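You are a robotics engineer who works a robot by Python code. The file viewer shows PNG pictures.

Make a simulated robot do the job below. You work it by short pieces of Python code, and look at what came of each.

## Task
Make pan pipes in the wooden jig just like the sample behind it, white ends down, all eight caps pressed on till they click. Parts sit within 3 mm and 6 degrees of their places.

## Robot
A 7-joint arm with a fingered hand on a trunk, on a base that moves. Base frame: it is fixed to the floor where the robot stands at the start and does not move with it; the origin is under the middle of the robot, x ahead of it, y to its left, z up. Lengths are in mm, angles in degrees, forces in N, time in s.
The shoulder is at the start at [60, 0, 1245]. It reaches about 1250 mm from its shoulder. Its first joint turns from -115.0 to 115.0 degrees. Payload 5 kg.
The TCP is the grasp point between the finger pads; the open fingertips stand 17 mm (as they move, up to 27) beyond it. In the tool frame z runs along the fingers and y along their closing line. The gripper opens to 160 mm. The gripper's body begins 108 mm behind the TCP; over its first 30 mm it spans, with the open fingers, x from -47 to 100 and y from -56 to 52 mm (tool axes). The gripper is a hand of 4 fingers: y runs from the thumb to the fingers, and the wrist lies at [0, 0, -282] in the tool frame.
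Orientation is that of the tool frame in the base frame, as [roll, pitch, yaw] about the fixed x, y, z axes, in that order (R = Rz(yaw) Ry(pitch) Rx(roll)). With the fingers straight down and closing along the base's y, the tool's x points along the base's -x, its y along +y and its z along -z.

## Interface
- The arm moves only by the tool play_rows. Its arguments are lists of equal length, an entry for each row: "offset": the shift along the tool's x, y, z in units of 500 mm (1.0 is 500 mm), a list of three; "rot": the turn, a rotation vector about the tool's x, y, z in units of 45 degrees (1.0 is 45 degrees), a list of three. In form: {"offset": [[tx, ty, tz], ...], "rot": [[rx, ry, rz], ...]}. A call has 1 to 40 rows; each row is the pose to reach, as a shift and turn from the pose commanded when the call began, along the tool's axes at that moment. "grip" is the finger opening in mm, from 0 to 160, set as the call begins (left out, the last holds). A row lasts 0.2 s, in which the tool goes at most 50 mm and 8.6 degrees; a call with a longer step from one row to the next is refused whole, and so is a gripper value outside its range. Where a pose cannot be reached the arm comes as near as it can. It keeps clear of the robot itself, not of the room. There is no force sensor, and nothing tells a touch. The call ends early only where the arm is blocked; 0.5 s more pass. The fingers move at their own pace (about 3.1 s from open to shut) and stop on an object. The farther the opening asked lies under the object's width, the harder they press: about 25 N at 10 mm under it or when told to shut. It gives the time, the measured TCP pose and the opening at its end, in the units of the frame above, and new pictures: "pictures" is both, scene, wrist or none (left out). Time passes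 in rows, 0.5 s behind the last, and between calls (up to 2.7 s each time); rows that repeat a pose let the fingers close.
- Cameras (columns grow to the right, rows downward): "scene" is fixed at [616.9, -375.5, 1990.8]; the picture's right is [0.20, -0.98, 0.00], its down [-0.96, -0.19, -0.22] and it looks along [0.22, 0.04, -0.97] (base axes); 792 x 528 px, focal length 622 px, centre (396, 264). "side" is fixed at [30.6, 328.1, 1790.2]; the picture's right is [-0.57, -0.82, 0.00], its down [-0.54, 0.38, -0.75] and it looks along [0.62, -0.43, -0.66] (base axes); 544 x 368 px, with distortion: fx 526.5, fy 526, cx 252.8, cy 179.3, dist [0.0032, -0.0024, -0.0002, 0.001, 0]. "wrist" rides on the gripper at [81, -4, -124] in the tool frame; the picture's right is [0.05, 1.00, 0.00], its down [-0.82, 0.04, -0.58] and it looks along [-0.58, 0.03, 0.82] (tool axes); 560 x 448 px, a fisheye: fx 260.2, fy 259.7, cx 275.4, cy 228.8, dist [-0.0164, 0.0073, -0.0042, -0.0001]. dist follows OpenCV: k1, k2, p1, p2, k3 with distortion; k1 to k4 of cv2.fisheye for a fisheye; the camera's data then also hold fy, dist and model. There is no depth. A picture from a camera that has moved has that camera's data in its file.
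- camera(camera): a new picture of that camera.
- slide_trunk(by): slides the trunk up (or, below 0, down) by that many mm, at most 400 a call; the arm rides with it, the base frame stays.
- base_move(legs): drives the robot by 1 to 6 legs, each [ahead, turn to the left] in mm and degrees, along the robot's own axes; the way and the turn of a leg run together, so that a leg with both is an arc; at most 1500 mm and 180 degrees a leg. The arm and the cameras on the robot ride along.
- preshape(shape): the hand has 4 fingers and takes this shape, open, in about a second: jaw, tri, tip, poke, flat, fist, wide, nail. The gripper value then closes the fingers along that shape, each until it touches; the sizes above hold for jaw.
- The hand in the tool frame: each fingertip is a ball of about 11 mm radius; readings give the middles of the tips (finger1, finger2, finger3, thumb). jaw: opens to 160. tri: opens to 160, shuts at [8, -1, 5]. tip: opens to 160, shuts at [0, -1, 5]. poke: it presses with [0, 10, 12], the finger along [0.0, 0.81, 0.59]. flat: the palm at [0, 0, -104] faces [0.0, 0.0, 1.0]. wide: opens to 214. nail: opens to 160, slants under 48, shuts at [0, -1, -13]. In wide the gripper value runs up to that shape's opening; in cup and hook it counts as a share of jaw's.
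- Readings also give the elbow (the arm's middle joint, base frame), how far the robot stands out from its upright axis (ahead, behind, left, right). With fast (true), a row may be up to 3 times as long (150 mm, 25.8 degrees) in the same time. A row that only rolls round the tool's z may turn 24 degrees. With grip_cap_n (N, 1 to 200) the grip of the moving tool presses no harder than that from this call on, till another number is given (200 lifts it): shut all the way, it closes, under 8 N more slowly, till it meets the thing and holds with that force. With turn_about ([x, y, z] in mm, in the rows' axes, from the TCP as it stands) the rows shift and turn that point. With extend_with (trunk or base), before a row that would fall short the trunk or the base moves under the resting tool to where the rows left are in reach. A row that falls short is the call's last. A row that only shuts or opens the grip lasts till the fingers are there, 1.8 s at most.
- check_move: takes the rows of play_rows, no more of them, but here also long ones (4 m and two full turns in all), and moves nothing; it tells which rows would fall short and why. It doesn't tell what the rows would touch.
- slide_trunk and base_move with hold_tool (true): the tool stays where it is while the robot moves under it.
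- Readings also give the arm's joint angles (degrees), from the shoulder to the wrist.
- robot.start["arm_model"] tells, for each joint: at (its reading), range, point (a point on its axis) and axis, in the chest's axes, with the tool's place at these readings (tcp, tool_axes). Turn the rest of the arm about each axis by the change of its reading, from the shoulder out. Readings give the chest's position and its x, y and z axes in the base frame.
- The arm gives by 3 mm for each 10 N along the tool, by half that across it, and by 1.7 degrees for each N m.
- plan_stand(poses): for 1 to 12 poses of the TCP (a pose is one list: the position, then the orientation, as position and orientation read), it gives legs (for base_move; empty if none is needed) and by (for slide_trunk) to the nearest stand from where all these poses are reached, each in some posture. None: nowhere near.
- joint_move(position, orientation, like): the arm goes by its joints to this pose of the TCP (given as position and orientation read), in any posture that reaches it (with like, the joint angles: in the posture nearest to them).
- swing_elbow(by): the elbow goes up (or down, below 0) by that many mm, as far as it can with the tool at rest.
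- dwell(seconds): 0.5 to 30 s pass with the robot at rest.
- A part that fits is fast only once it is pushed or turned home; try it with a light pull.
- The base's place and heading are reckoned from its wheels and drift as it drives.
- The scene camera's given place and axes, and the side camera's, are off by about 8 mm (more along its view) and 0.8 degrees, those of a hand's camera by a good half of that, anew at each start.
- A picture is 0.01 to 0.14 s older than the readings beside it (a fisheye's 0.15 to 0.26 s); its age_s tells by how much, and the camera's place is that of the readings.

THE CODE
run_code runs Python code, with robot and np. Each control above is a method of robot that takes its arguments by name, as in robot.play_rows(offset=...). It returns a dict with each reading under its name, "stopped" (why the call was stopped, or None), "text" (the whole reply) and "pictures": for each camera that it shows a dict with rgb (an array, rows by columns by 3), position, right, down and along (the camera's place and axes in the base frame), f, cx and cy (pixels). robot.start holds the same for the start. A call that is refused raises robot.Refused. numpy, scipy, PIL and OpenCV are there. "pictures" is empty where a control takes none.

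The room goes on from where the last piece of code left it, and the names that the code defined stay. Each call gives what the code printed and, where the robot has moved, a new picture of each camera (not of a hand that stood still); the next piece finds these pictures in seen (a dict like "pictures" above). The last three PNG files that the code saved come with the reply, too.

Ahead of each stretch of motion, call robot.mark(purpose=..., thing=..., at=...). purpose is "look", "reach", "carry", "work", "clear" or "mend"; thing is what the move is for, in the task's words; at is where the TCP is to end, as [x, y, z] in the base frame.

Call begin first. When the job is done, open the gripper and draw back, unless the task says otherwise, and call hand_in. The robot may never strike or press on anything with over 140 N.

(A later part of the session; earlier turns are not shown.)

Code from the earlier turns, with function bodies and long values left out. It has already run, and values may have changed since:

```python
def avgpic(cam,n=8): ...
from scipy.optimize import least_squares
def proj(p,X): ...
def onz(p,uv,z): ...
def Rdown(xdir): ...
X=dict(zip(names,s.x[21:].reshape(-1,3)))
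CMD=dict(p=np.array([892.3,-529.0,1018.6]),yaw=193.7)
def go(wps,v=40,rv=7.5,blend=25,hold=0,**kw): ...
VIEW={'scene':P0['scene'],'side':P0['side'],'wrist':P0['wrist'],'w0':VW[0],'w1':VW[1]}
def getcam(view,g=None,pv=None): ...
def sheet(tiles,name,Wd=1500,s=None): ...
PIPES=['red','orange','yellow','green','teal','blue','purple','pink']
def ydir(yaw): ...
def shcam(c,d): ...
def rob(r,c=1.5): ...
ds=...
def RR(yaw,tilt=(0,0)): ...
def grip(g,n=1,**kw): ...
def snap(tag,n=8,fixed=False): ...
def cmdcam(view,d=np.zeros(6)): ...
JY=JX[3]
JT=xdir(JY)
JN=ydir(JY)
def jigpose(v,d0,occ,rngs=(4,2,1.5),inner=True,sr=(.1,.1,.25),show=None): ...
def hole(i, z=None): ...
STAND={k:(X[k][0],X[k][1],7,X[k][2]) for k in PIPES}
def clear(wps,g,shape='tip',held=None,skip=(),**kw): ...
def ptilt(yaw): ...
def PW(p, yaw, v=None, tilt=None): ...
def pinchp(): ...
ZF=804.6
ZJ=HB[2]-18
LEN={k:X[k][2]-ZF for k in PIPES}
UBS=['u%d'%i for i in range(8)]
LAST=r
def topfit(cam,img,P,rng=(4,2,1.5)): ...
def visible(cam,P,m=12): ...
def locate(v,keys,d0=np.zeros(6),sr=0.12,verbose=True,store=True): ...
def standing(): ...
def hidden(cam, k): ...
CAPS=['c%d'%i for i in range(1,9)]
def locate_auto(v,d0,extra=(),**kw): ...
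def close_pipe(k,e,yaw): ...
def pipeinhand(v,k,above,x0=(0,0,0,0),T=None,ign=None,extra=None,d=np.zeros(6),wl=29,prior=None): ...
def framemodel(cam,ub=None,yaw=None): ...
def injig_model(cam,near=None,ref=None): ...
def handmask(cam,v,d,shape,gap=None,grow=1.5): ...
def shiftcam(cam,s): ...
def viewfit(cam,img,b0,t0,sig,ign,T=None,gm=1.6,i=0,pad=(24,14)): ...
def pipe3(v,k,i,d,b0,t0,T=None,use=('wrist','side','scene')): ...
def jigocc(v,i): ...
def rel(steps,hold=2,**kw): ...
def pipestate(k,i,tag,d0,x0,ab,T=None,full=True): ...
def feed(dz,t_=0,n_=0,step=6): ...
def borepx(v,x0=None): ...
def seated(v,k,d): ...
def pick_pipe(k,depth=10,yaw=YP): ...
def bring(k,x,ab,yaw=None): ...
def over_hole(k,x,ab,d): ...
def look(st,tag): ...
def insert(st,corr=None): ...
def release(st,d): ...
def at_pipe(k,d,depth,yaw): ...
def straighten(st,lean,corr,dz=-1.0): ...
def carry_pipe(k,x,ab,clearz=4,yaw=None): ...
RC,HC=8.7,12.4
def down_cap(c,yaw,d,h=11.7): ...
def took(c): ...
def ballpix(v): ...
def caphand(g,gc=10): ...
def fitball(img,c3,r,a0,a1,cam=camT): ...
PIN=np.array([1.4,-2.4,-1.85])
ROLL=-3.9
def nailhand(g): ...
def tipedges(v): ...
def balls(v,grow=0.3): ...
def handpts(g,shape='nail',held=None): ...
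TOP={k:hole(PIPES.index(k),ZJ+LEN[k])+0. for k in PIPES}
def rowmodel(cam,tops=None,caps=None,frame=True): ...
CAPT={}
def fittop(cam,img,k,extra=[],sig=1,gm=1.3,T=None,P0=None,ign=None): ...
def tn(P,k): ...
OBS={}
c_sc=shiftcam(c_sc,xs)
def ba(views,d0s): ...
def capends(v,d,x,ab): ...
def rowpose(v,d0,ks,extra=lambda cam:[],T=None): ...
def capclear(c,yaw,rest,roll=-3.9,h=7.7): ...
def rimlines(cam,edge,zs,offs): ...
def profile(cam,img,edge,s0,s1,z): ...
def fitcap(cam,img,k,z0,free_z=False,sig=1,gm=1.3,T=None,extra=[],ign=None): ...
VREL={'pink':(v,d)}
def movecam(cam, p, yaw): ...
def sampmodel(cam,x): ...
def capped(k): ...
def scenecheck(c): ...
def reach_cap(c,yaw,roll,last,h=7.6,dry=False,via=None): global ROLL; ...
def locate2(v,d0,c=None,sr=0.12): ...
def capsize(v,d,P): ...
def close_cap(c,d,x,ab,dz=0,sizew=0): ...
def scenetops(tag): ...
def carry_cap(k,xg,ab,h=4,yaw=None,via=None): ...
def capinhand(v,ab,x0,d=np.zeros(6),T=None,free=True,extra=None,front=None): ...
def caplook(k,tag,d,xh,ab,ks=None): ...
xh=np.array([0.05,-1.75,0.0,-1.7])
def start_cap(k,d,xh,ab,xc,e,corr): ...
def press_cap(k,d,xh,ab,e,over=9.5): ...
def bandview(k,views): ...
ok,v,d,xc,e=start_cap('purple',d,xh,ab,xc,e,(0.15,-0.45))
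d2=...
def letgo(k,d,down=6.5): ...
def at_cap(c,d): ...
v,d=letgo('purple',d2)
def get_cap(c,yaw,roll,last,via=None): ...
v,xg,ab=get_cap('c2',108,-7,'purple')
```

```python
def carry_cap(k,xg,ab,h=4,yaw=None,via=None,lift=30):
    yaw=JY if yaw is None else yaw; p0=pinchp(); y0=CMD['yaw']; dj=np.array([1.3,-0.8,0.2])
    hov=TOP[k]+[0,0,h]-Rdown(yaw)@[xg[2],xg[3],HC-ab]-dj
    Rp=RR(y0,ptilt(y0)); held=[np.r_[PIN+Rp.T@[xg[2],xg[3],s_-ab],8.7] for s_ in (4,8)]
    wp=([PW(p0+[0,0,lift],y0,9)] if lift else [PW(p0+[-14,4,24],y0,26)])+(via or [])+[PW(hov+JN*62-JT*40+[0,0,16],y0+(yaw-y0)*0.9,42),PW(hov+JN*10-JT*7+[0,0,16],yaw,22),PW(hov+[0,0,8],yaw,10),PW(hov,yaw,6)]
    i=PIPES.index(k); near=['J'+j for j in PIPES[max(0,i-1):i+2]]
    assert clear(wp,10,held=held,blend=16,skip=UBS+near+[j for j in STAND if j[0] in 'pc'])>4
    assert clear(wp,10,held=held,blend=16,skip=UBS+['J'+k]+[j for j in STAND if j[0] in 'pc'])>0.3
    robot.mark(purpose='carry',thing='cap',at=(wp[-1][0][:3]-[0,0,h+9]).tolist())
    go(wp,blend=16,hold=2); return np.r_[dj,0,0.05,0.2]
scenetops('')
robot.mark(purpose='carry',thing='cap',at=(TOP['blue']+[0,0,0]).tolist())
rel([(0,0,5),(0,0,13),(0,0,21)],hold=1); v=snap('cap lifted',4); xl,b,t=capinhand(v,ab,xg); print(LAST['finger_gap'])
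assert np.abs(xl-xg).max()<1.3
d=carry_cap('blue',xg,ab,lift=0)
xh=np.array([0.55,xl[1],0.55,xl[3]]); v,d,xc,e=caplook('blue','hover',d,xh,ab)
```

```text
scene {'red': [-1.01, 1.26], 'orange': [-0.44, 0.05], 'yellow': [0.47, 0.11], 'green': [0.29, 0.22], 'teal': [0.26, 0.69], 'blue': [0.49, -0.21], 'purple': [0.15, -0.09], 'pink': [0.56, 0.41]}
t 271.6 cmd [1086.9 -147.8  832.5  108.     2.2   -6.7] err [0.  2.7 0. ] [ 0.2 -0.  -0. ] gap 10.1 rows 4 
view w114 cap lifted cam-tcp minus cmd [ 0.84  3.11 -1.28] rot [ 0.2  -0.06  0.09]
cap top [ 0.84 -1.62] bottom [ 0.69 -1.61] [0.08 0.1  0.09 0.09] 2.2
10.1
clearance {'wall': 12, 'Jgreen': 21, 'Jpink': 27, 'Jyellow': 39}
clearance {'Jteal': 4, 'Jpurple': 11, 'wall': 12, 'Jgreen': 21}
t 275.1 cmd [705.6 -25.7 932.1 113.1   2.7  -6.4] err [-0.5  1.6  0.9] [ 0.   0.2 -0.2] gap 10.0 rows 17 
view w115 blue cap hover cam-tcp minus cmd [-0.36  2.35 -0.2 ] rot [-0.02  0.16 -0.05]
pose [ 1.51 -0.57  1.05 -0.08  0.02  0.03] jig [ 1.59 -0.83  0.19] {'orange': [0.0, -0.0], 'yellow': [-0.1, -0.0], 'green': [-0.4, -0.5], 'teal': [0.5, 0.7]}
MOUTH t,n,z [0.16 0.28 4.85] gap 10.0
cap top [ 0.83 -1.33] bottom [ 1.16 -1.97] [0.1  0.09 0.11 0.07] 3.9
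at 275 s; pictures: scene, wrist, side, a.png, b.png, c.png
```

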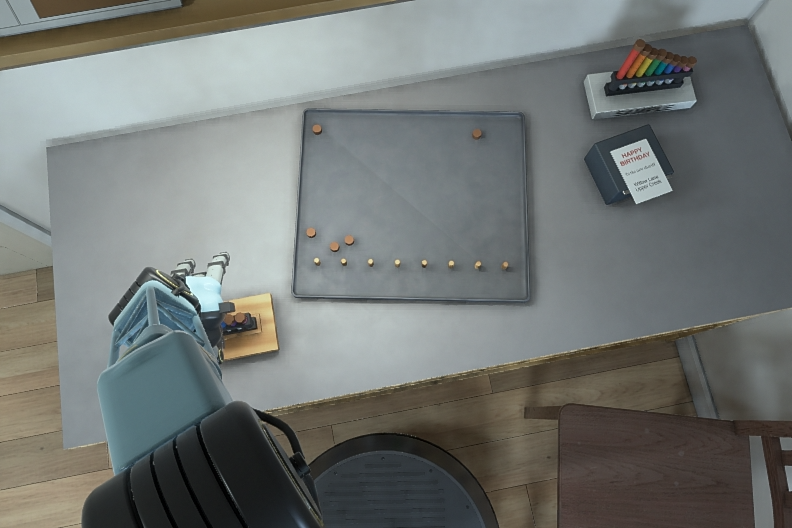

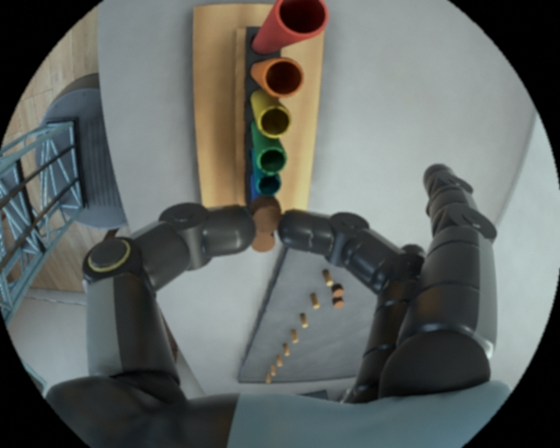

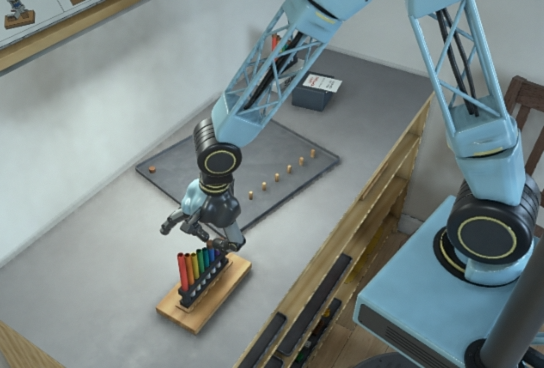

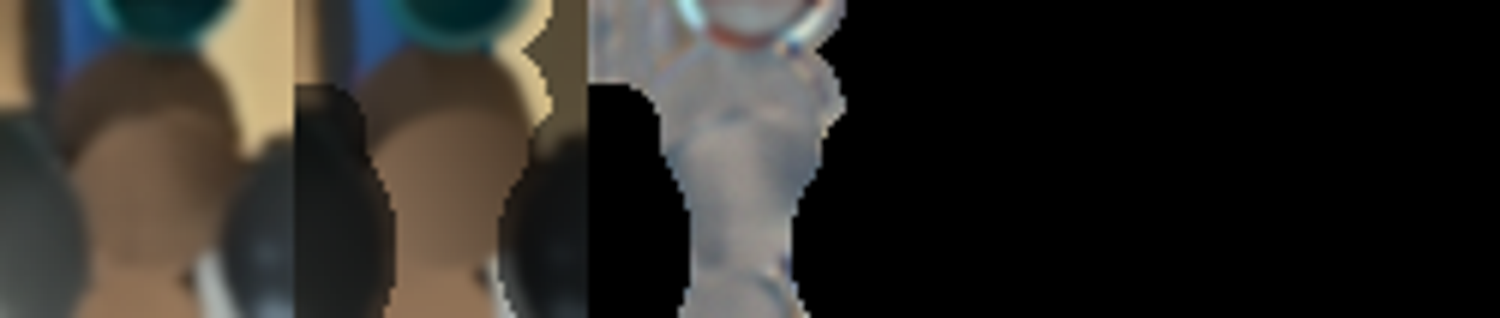

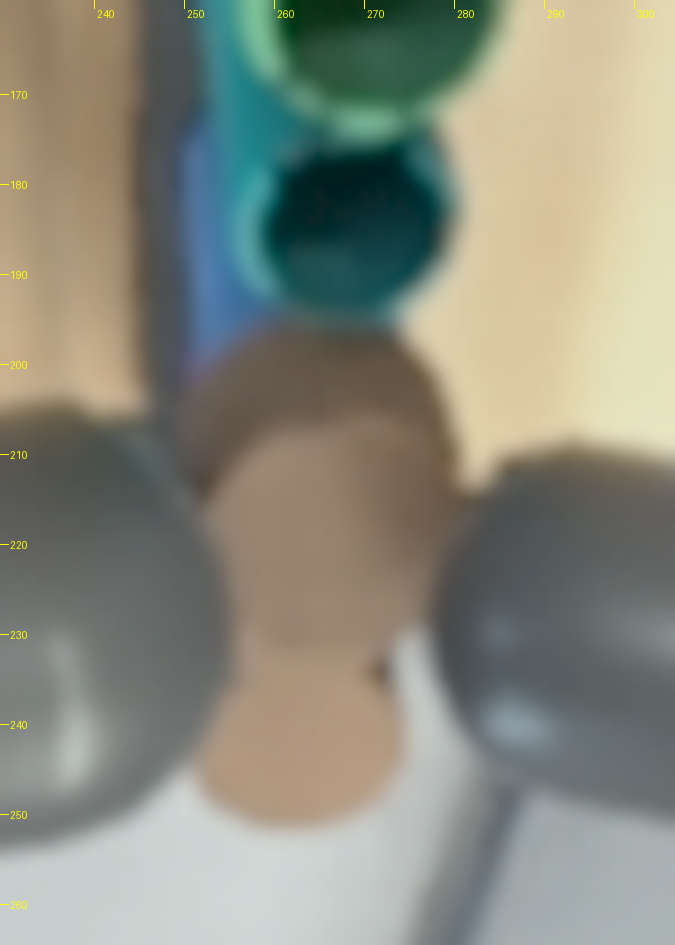

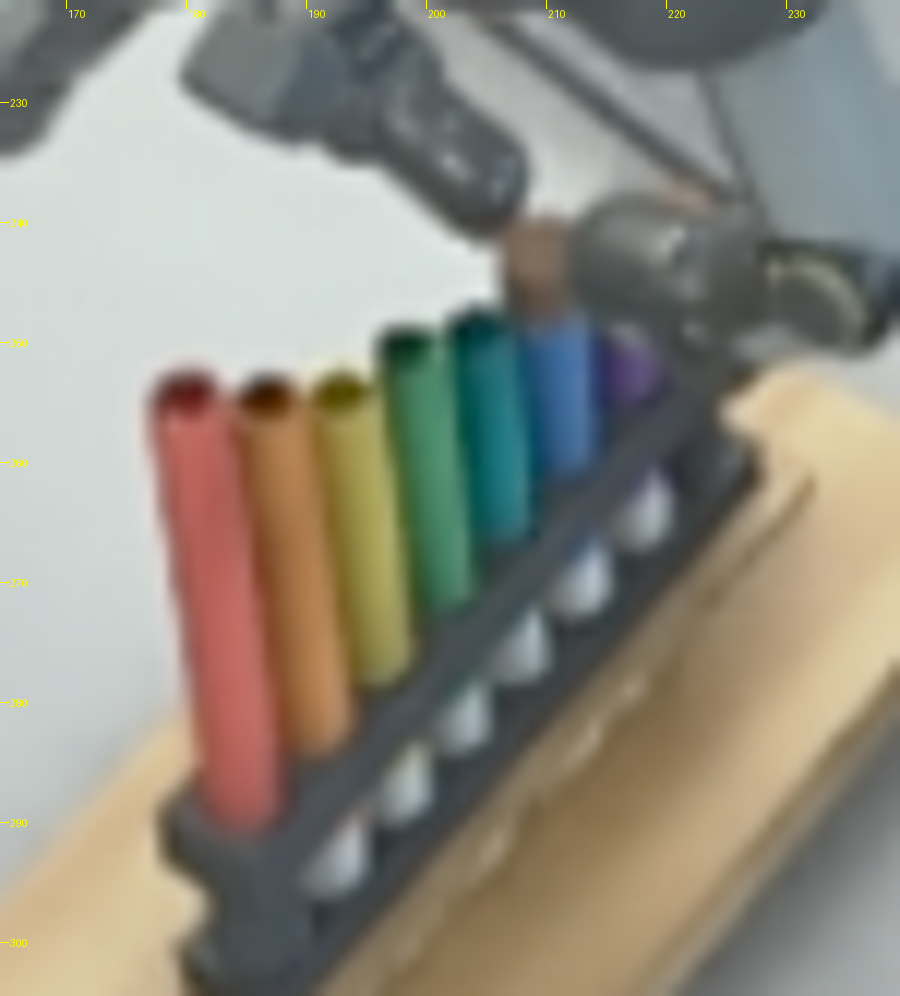

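```python
DJ={}
def ba(views):
    for v_ in views:
        if v_ not in DJ: DJ[v_]=jigpose(v_,np.array([1.2,-.7,.5,0,0,0]),jigocc(v_,7 if v_!='w88' else 1),rngs=(4,2,1.5))
    def unpack(p):
        tops={k:hole(i,ZJ+LEN[k]+p[0])+p[3+2*i]*JT+p[4+2*i]*JN for i,k in enumerate(PIPES)}; ds_={v_:DJ[v_]+p[19+6*j:25+6*j] for j,v_ in enumerate(views)}; return tops,ds_
    def res(p):
        tops,ds_=unpack(p); r=[p[0]/1.5,p[1]/.25,p[2]/.25]; cs_=shiftcam(c_sc,p[1:3])
        for j,v_ in enumerate(views): r+=list(p[19+6*j:25+6*j]/[.4,.4,.5,.08,.08,.12])
        cams={v_:cmdcam(v_,ds_[v_]) for v_ in views}; cams['scene']=cs_
        for (v_,k),uv in OBS.items():
            if v_ in cams and k in tops: r+=list(rob((proj(cams[v_],tops[k])[0]-uv)/(0.1 if v_=='scene' else 0.3)))
        return np.array(r)
    s=least_squares(res,np.zeros(19+6*len(views))); sd=np.sqrt(np.diag(np.linalg.inv(s.jac.T@s.jac))); print('dz',s.x[0].round(2),sd[0].round(2),'scene',s.x[1:3].round(2),'chi',np.sqrt(np.mean(s.fun**2)).round(2)); tops,dd=unpack(s.x)
    print({k:tn(tops[k],k)[:2].tolist() for k in PIPES}); return tops,dd
BV=['w88','w98','w99','w100','w104','w107','w108','w111',v]
tops,dd=ba(BV); TOP.update(tops); d=dd[v]; print(d.round(2))
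def mouth(v,d,xh,ab,k): b,t=capends(v,d,xh,ab); e=b-TOP[k]; e=np.array([e@JT,e@JN,e[2]]); print('MOUTH',e.round(2)); return e
e=mouth(v,d,xh,ab,'blue')
for k in('pink','purple'):
    v_=VREL[k][0]; P,uv,sd,rms=fitcap(c_sc,VIEW[v]['scene'] if False else avgpic('scene',1)['rgb'],k,3.3,sig=.45,gm=1.6) if False else (None,)*4
    print(k,'wrist if home',tn(onz(cmdcam(v_,dd[v_]),OBS[v_,'cap '+k],TOP[k][2]+3.3)[0],k))
```

```text
dz 0.83 0.32 scene [0.02 0.12] chi 0.56
{'red': [-1.32, 1.39], 'orange': [-0.25, -0.0], 'yellow': [0.44, 0.14], 'green': [0.34, 0.44], 'teal': [0.54, 0.86], 'blue': [0.66, 0.01], 'purple': [0.2, 0.14], 'pink': [0.45, 0.16]}
[ 1.54 -0.62  0.6  -0.04  0.06 -0.05]
MOUTH [0.02 0.33 4.28]
pink wrist if home [0.42 0.66 4.13]
purple wrist if home [-0.51  0.28  4.13]
at 275 s; pictures: none, as the robot has not moved
```

```python
def fit_cap(k,d,xh,ab,xc,e,corr,pull=6):
    ok,v,d,xc,e=start_cap(k,d,xh,ab,xc,e,corr)
    if not ok: return False,v,d,xc,e
    vp,dp,xp,ep=press_cap(k,d,xh,ab,e); give=dp[2]-d[2]; print('arm gave',round(give,1),'mm')
    if not(ep[2]<-8.6 and give>6): return False,vp,dp,xp,ep
    rel([(0,0,give*0.6),(0,0,give+1.5),(0,0,give+pull*0.6),(0,0,give+pull+0.7)],grip=0,grip_cap_n=10)
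    v2,d2,x2,e2=caplook(k,'pulled',d,xh,ab); bandview(k,[vp,v2]); return True,v2,d2,x2,e2
ok,v,d,xc,e=fit_cap('blue',d,xh,ab,xc,e,(-0.15,-0.2))
```

```text
t 276.4 cmd [705.5 -25.9 923.2 113.1   2.7  -6.4] err [ 0.1  2.4 -0.1] [-0.1  0.2 -0.2] gap 9.6 rows 6 
view w116 blue cap started cam-tcp minus cmd [ 0.79  2.46 -1.29] rot [ 0.01  0.2  -0.13]
pose [ 1.18 -0.85  0.06 -0.01  0.1  -0.09] jig [ 1.1  -0.89  0.09] {'orange': [0.0, -0.2], 'yellow': [0.1, 0.4], 'green': [-0.3, -0.2], 'teal': [0.2, -0.1]}
MOUTH t,n,z [-0.21 -0.29 -5.14] gap 9.6
cap top [ 0.95 -2.16] bottom [ 1.88 -2.08] [0.11 0.12 0.24 0.08] 3.9
NOT SURE
at 276 s; pictures: scene, wrist, side, a.png, b.png, c.png
```

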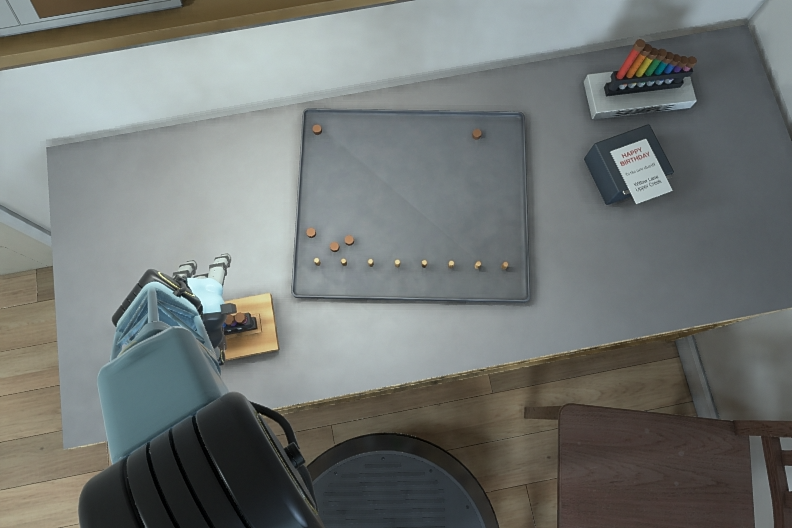

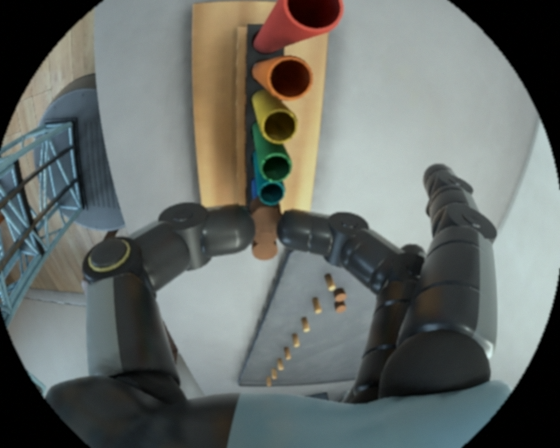

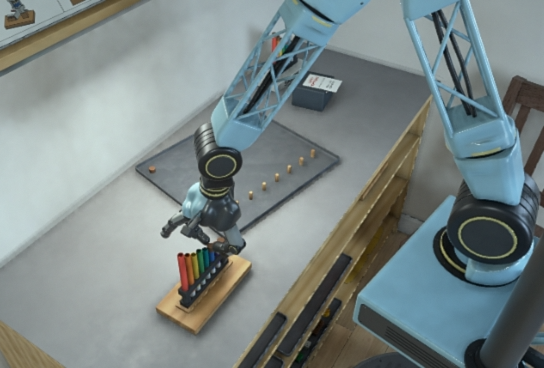

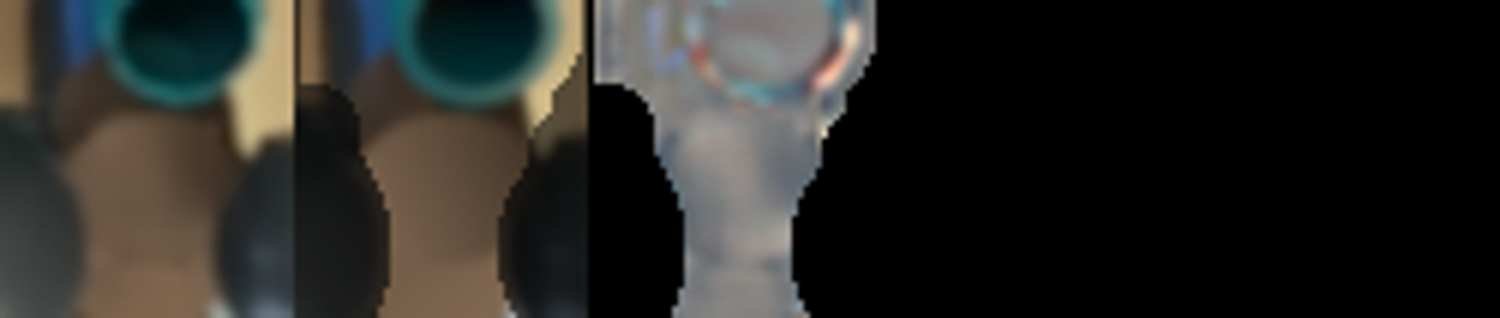

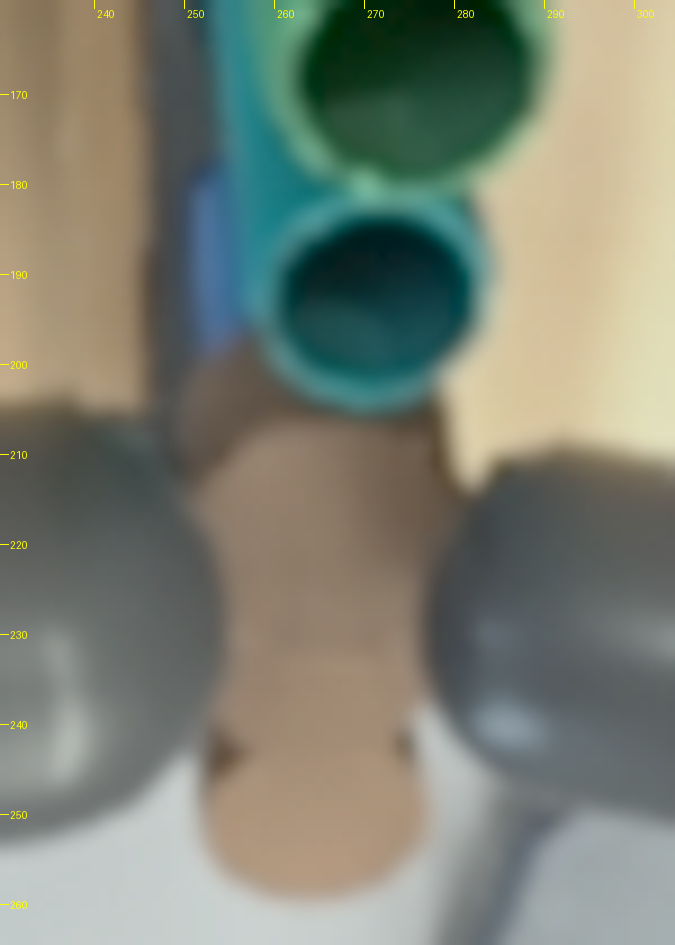

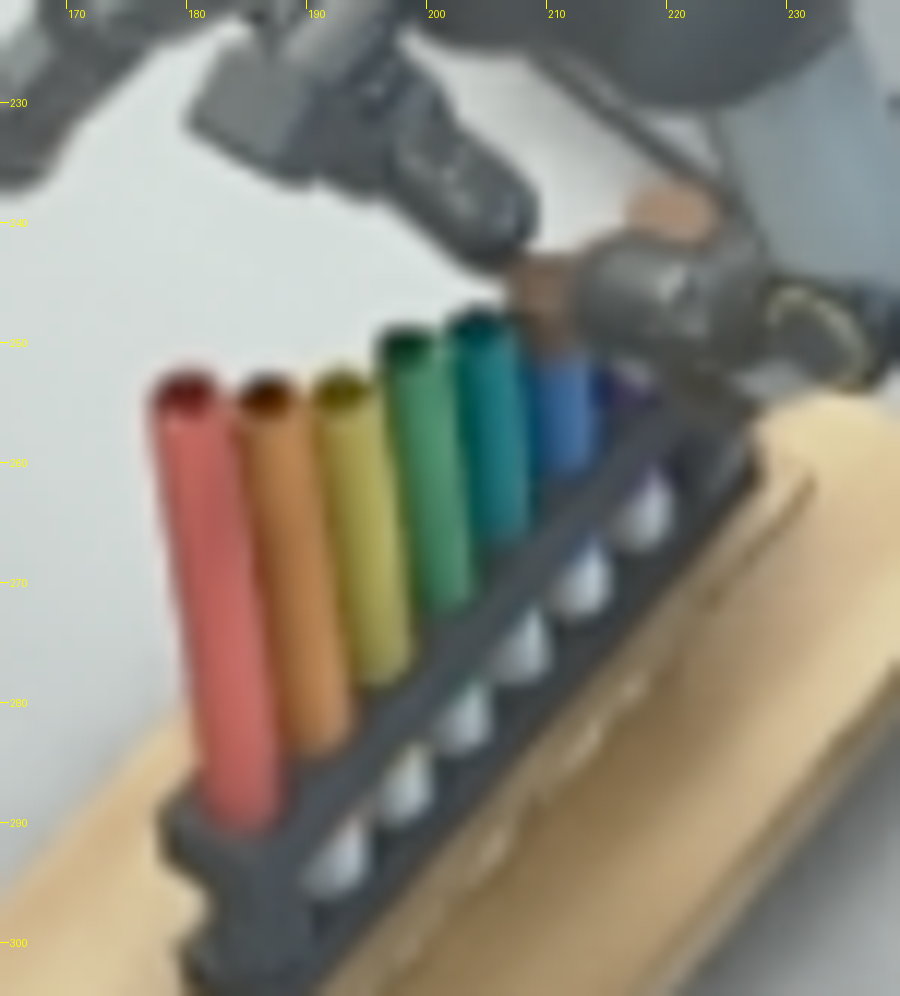

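```python
def start_cap(k,d,xh,ab,xc,e,corr):
    h=e[2]; robot.mark(purpose='work',thing='cap',at=(CMD['p']+corr[0]*JT+corr[1]*JN-[0,0,h+9]).tolist())
    rel([(*corr,-0.3*h),(*corr,-h+0.6),(*corr,-h-2),(*corr,-h-4.6)])
    v,d2,x2,e2=caplook(k,'started',d,xh,ab); ok=e2[2]<-3.1 and abs(x2[0]-xc[0])<0.7 and abs(x2[1]-xc[1])<1.4; print('started' if ok else 'NOT SURE'); return ok,v,d2,x2,e2
def home_cap(k,d,xh,ab,e,pull=6):
    vp,dp,xp,ep=press_cap(k,d,xh,ab,e,over=10); give=dp[2]-d[2]; print('arm gave',round(give,1),'mm')
    if not(ep[2]<-8.6 and give>6): print('CHECK'); return False,vp,dp,xp,ep
    rel([(0,0,give*0.6),(0,0,give+1.5),(0,0,give+pull*0.6),(0,0,give+pull+0.7)],grip=0,grip_cap_n=10)
    v2,d2,x2,e2=caplook(k,'pulled',d,xh,ab); bandview(k,[vp,v2]); return True,v2,d2,x2,e2
def fit_cap(k,d,xh,ab,xc,e,corr,pull=6):
    ok,v,d,xc,e=start_cap(k,d,xh,ab,xc,e,corr)
    return home_cap(k,d,xh,ab,e,pull) if ok else (False,v,d,xc,e)
ok,v,d,xc,e=home_cap('blue',d,xh,ab,e)
```

```text
t 277.9 cmd [705.6 -25.7 909.2 113.1   2.7  -6.4] err [1.4 3.1 9.9] [ 0.3  0.1 -0.1] gap 11.1 rows 7 
view w117 blue cap pressed cam-tcp minus cmd [0.23 3.45 8.23] rot [ 0.23 -0.06 -0.05]
pose [ 2.08 -0.35  7.43  0.04  0.    0.26] jig [1.75 0.77 9.71] {'orange': [-0.5, 0.6], 'yellow': [0.4, -0.7], 'green': [0.5, -0.2], 'teal': [-0.3, 0.3]}
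MOUTH t,n,z [ -0.01   0.87 -11.74] gap 11.1
cap top [ 1.09 -0.38] bottom [ 0.57 -1.21] [0.28 0.24 0.45 0.25] 5.1
arm gave 7.4 mm
t 279.2 cmd [705.6 -25.7 923.3 113.1   2.7  -6.4] err [1.4 2.4 0.4] [-0.   0.1 -0.1] gap 8.3 rows 6 
view w118 blue cap pulled cam-tcp minus cmd [-0.17  2.79  0.02] rot [-0.08  0.18 -0.05]
pose [ 1.31 -1.05 -0.85  0.01  0.1  -0.1 ] jig [ 1.02 -0.61  0.64] {'orange': [-0.0, 0.4], 'yellow': [0.0, -0.3], 'green': [0.1, -0.3], 'teal': [-0.1, 0.1]}
MOUTH t,n,z [-0.34 -0.1  -5.94] gap 8.3
cap top [ 1.09 -1.68] bottom [ 1.67 -1.81] [0.1  0.09 0.2  0.09] 4.6
band brightening 2.8
at 279 s; pictures: scene, wrist, side, b.png, c.png, a.png
```

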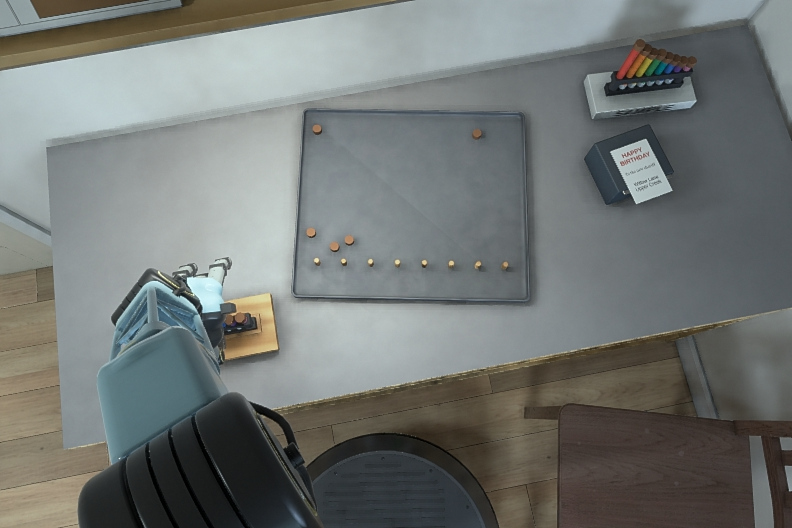

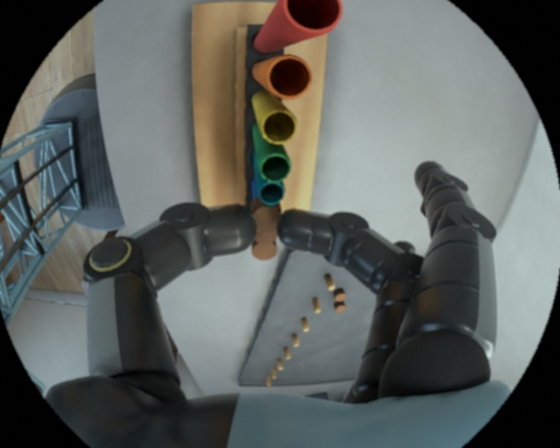

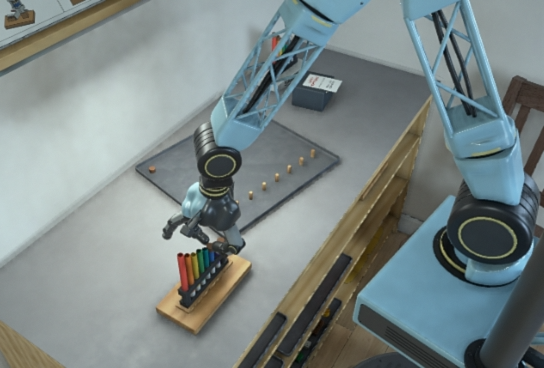

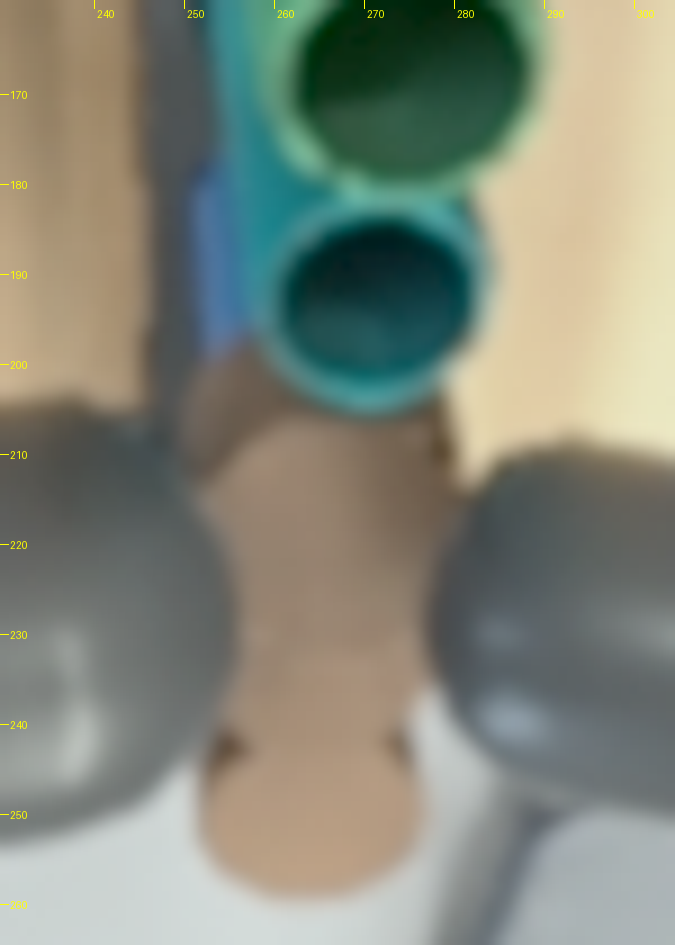

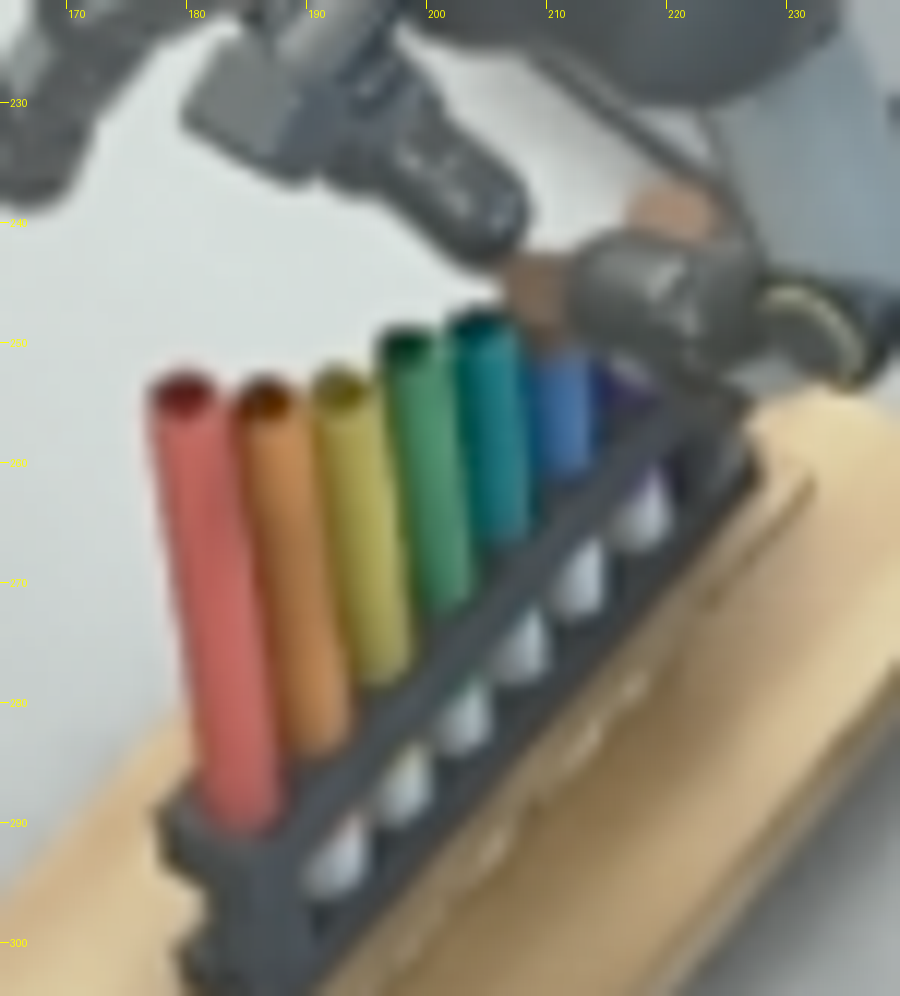

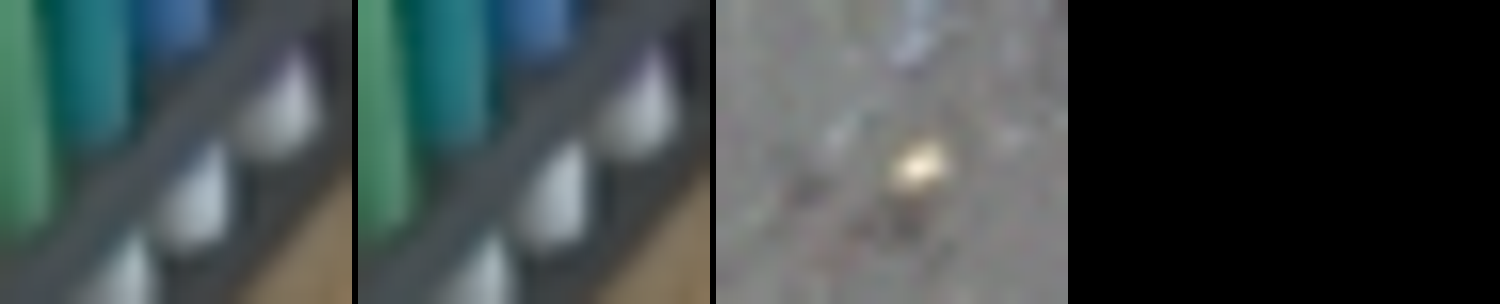

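```python
def ba(views,ks):
    for v_ in views:
        if v_ not in DJ: DJ[v_]=jigpose(v_,np.array([1.2,-.7,.5,0,0,0]),jigocc(v_,7),rngs=(4,2,1.5))
    t0=np.array([tn(TOP[k],k)[:2] for k in PIPES]).ravel()
    def unpack(p):
        tops={k:hole(i,ZJ+LEN[k]+p[0])+p[3+2*i]*JT+p[4+2*i]*JN for i,k in enumerate(PIPES)}; ds_={v_:DJ[v_]+p[19+6*j:25+6*j] for j,v_ in enumerate(views)}; return tops,ds_
    def res(p):
        tops,ds_=unpack(p); r=[(p[0]-.8)/.3,p[1]/.2,(p[2]-.12)/.2]+list((p[3:19]-t0)/1.5); cs_=shiftcam(c_sc,p[1:3])
        for j,v_ in enumerate(views): r+=list(p[19+6*j:25+6*j]/[.4,.4,.45,.08,.08,.12])
        cams={v_:cmdcam(v_,ds_[v_]) for v_ in views}; cams['scene']=cs_
        for (v_,k),uv in OBS.items():
            if v_ in cams and k in ks: r+=list(rob((proj(cams[v_],tops[k])[0]-uv)/(0.1 if v_=='scene' else 0.3)))
        return np.array(r)
    s=least_squares(res,np.r_[.8,0,0,t0,np.zeros(6*len(views))]); sd=np.sqrt(np.diag(np.linalg.inv(s.jac.T@s.jac))); print('BA dz',s.x[0].round(2),'scene',s.x[1:3].round(2),'chi',np.sqrt(np.mean(s.fun**2)).round(2)); tops,dd=unpack(s.x)
    print({k:tn(tops[k],k)[:2].tolist() for k in ks}); return tops,dd
def scenetops(tag=''):
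    img=avgpic('scene',8)['rgb']; o={}
    for k in PIPES:
        P,uv,sd,rms=(fitcap(c_sc,img,k,3.3,sig=.45,gm=1.6) if k in CAPT else fittop(c_sc,img,k,sig=.45,gm=1.6)); o[k]=tn(P,k)[:2].tolist(); OBS['scene',('cap ' if k in CAPT else '')+k]=uv
        if k in CAPT: CAPT[k]=P
    print('scene',o); return img
def press_cap(k,d,xh,ab,e,over=9.5):
    dz=9.1+e[2]+over; c=np.array([np.clip(-e[0],-.6,.6)*0.5,np.clip(-e[1],-.6,.6)*0.5]); n=int(np.ceil(dz/3.2)); lat=ROLL*0.11*np.array([ydir(CMD['yaw'])@JT,ydir(CMD['yaw'])@JN])
    rel([(*(c+lat*max(0,dz*(j+1)/n-dz+over)/over),-dz*(j+1)/n) for j in range(n)],grip=0,grip_cap_n=30)
    return (*caplook(k,'pressed',d+[0,0,over-1,0,0,0],xh,ab,ks=[]),lat)
_rowpose=rowpose
def rowpose(v,d0,ks,**kw):
    if len(ks): return _rowpose(v,d0,ks,**kw)
    d=jigpose(v,d0,jigocc(v,7),rngs=(4,2,1.5)); print('jig pose',d.round(2)); return d
def home_cap(k,d,xh,ab,e,pull=5.5):
    vp,dp,xp,ep,lat=press_cap(k,d,xh,ab,e,over=10); give=dp[2]-0.4; print('arm gave',round(give,1),'mm')
    if not(ep[2]<-8.3 and give>6): print('CHECK'); return False,vp,dp,xp,ep
    rel([(*(-lat*.6),give*0.6),(*-lat,give+1.5),(*-lat,give+pull*0.6),(*-lat,give+pull+0.7)],grip=0,grip_cap_n=10)
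    v2,d2,x2,e2=caplook(k,'pulled',d,xh,ab,ks=[]); bandview(k,[vp,v2]); return True,v2,d2,x2,e2
v,d=letgo('blue',d,down=4.4)
v,xg,ab=get_cap('c5',93,-5,'blue')
```

```text
t 279.9 cmd [705.6 -25.7 918.9 113.1   2.7  -6.4] err [1.1 3.  1.4] [ 0.1  0.1 -0.2] gap 8.5 rows 2 
t 281.5 cmd [705.6 -25.7 918.9 113.1   2.7  -6.4] err [1.4 1.7 0.7] [ 0.1  0.1 -0.3] gap 22.4 rows 1 
view w119 blue cap released cam-tcp minus cmd [ 0.93  1.65 -0.56] rot [-0.09  0.17 -0.07]
pose [ 1.65 -0.58 -0.18 -0.    0.09 -0.07] jig [ 1.41 -0.09  0.88] {'orange': [-0.1, 0.3], 'yellow': [0.1, -0.3], 'green': [0.1, -0.2], 'teal': [-0.1, 0.2]}
blue cap if home [1.15 1.21 4.13] [0.08 0.04] 5.3
next pipe [0.73 0.97 0.83] was [0.54 0.86 0.83]
c5 unchanged in scene picture 1.0
clearance {'Jteal': 10, 'Jpurple': 12, 'Jpink': 21, 'Jgreen': 24}
clearance {'Jblue': 3, 'peg_yellow': 4, 'c5': 5, 'Jteal': 10}
t 284.4 cmd [ 922.5 -125.7  811.4   93.     0.3   -5. ] err [-0.1  3.2  0.6] [ 0.1  0.  -0.1] gap 22.4 rows 14 
view w120 at c5 cam-tcp minus cmd [-0.21  3.12 -0.54] rot [ 0.13 -0.02 -0.09]
w120 offset [ 1.17 -0.97 -1.32 -0.05  0.11 -0.22] sdz 0.31 {'c1': [-0.2, -0.0], 'c5': [-0.0, -0.1], 'c6': [0.3, 0.2], 'c7': [0.3, 0.6], 'peg_blue': [-1.1, -0.5]}
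cap top [-0.18  0.05] bottom [] [0.04 0.04] 2.3
nails over floor 7.08 size says 8.52
t 286.3 cmd [ 922.5 -125.7  811.4   93.     0.3   -5. ] err [-0.1  3.3  1.1] [ 0.1 -0.1 -0.1] gap 9.8 rows 4 
[[29.9, 101.8, 0.7], [0.7, 14.2, -12.0], [-30.9, 104.4, -0.1], [0.0, -18.9, -14.1]]
view w121 grip c5 cam-tcp minus cmd [1.27 4.05 0.83] rot [0.08 0.   0.07]
w121 offset [ 1.38 -0.76 -0.67 -0.01  0.05 -0.26] sdz 0.35 {'c1': [-0.1, -0.0], 'c6': [0.3, 0.0], 'c7': [0.2, 0.5], 'peg_blue': [-1.0, -0.5]}
nails over floor 7.73
cap top [-0.04 -2.71] bottom [-0.   -2.17] [0.05 0.08 0.14 0.16] 2.1
at 286 s; pictures: scene, wrist, side, c.png, a.png, b.png
```

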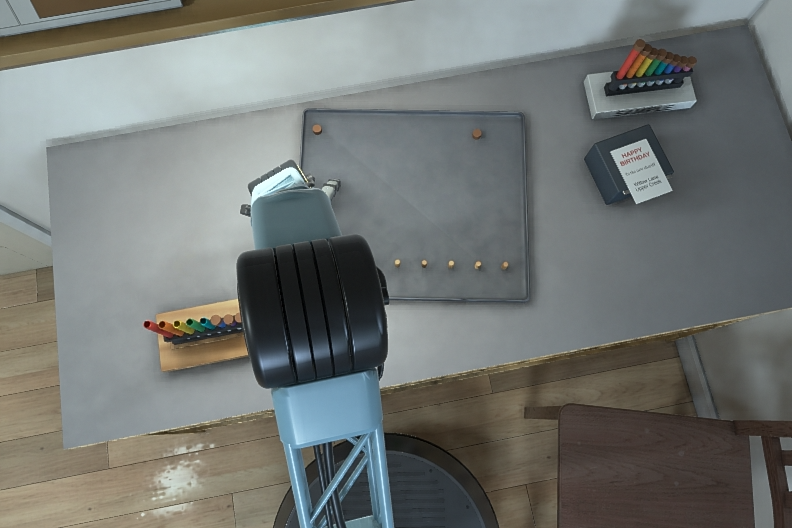

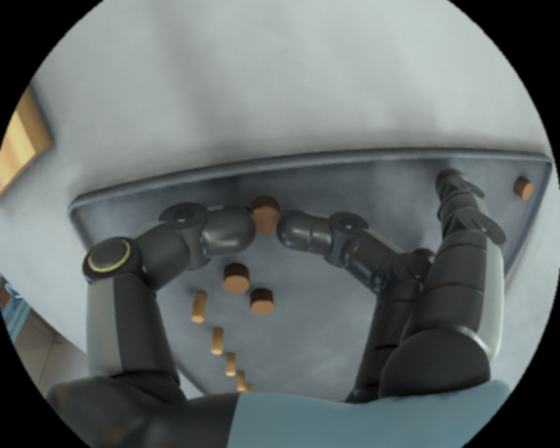

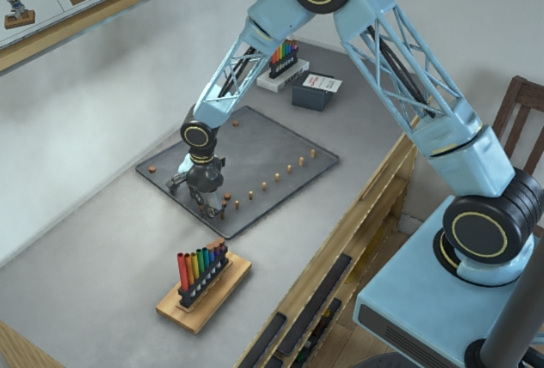

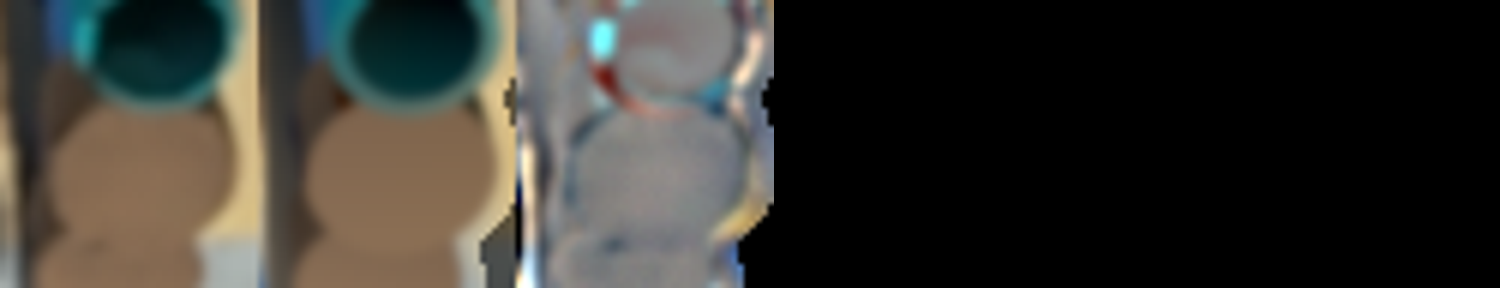

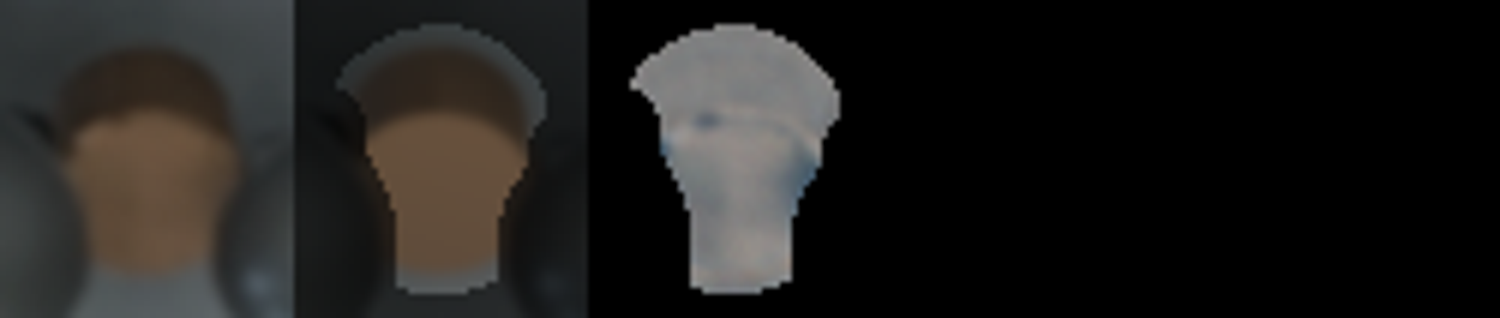

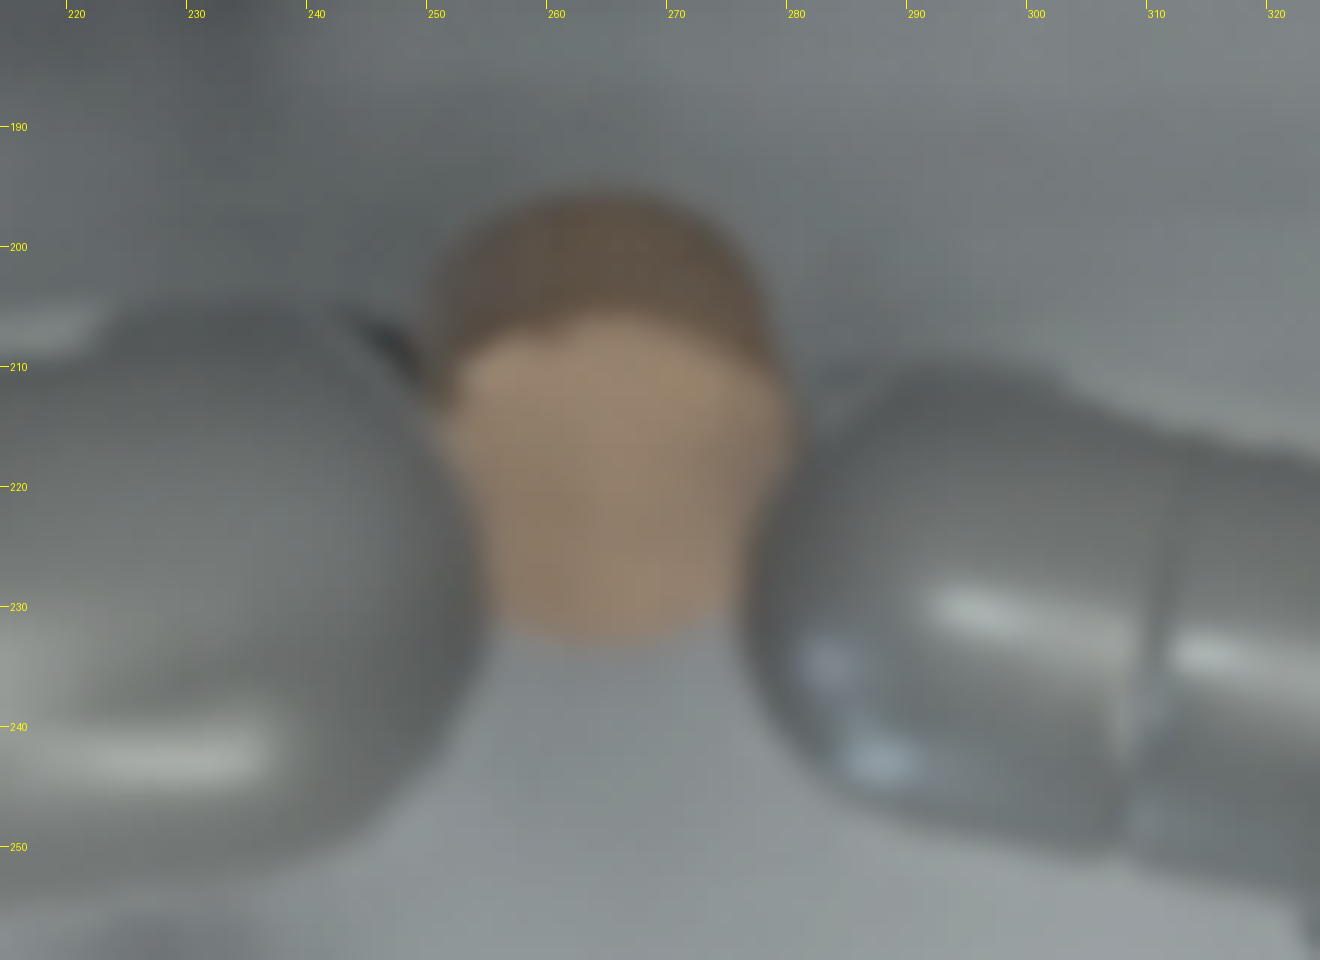

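```python
def hover_cap(k,xg,ab,h=4,yaw=None,via=None,lift=30,scene=True):
    i=PIPES.index(k); ks=PIPES[:i+1]; vr=VREL[PIPES[i+1]][0]
    if scene: scenetops()
    tops,dd=ba([vr],ks); TOP.update({j:tops[j] for j in ks})
    for j in ks: STAND['J'+j]=(*TOP[j][:2],7,TOP[j][2])
    d=carry_cap(k,xg,ab,h=h,yaw=yaw,via=via,lift=lift); xh=np.array([xg[0],(xg[1]+xg[3])/2,(xg[0]+xg[2])/2+0.1,(xg[1]+xg[3])/2])
    v,d,xc,e=caplook(k,'hover',d,xh,ab); tops,dd=ba([vr,v],ks); TOP.update({j:tops[j] for j in ks}); d=dd[v]; e=mouth(v,d,xh,ab,k); print('xh',xh.round(2)); return v,d,xh,xc,e
v,d,xh,xc,e=hover_cap('teal',xg,ab)
```

```text
scene {'red': [-0.82, 1.34], 'orange': [0.21, -0.08], 'yellow': [0.48, 0.19], 'green': [0.25, 0.26], 'teal': [0.28, 0.76], 'blue': [1.06, 0.78], 'purple': [0.44, -0.16], 'pink': [-0.21, -0.12]}
BA dz 0.77 scene [0.02 0.11] chi 0.2
{'red': [-0.79, 1.53], 'orange': [0.25, 0.17], 'yellow': [0.49, 0.28], 'green': [0.22, 0.49], 'teal': [0.38, 1.0]}
clearance {'Jyellow': 20, 'Jpurple': 33, 'Jorange': 38, 'Jpink': 41}
clearance {'Jgreen': 4, 'Jblue': 13, 'Jyellow': 20, 'Jpurple': 33}
t 289.6 cmd [699.4  -7.3 944.7 113.1   2.   -4.6] err [-0.2  2.9  1.1] [-0.2  0.2 -0.4] gap 9.1 rows 16 
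view w122 teal cap hover cam-tcp minus cmd [ 1.56  3.99 -0.5 ] rot [-0.18  0.22 -0.15]
pose [ 1.08 -0.01  0.8  -0.1   0.18 -0.48] jig [ 0.88 -0.84 -0.05] {'red': [0.6, -0.1], 'orange': [-0.5, 0.1], 'yellow': [-0.2, -0.2], 'green': [-0.1, 0.2]}
MOUTH t,n,z [ 0.92 -0.15  4.61] gap 9.1
cap top [ 0.28 -1.95] bottom [ 0.16 -2.45] [0.1  0.14 0.14 0.08] 4.1
BA dz 0.75 scene [-0.07  0.02] chi 0.47
{'red': [-1.06, 1.02], 'orange': [0.14, 0.03], 'yellow': [0.36, 0.15], 'green': [0.16, 0.36], 'teal': [0.27, 0.85]}
MOUTH [ 0.74 -0.    4.06]
xh [-0.04 -2.44  0.08 -2.44]
at 290 s; pictures: scene, wrist, side, a.png, b.png, c.png
```

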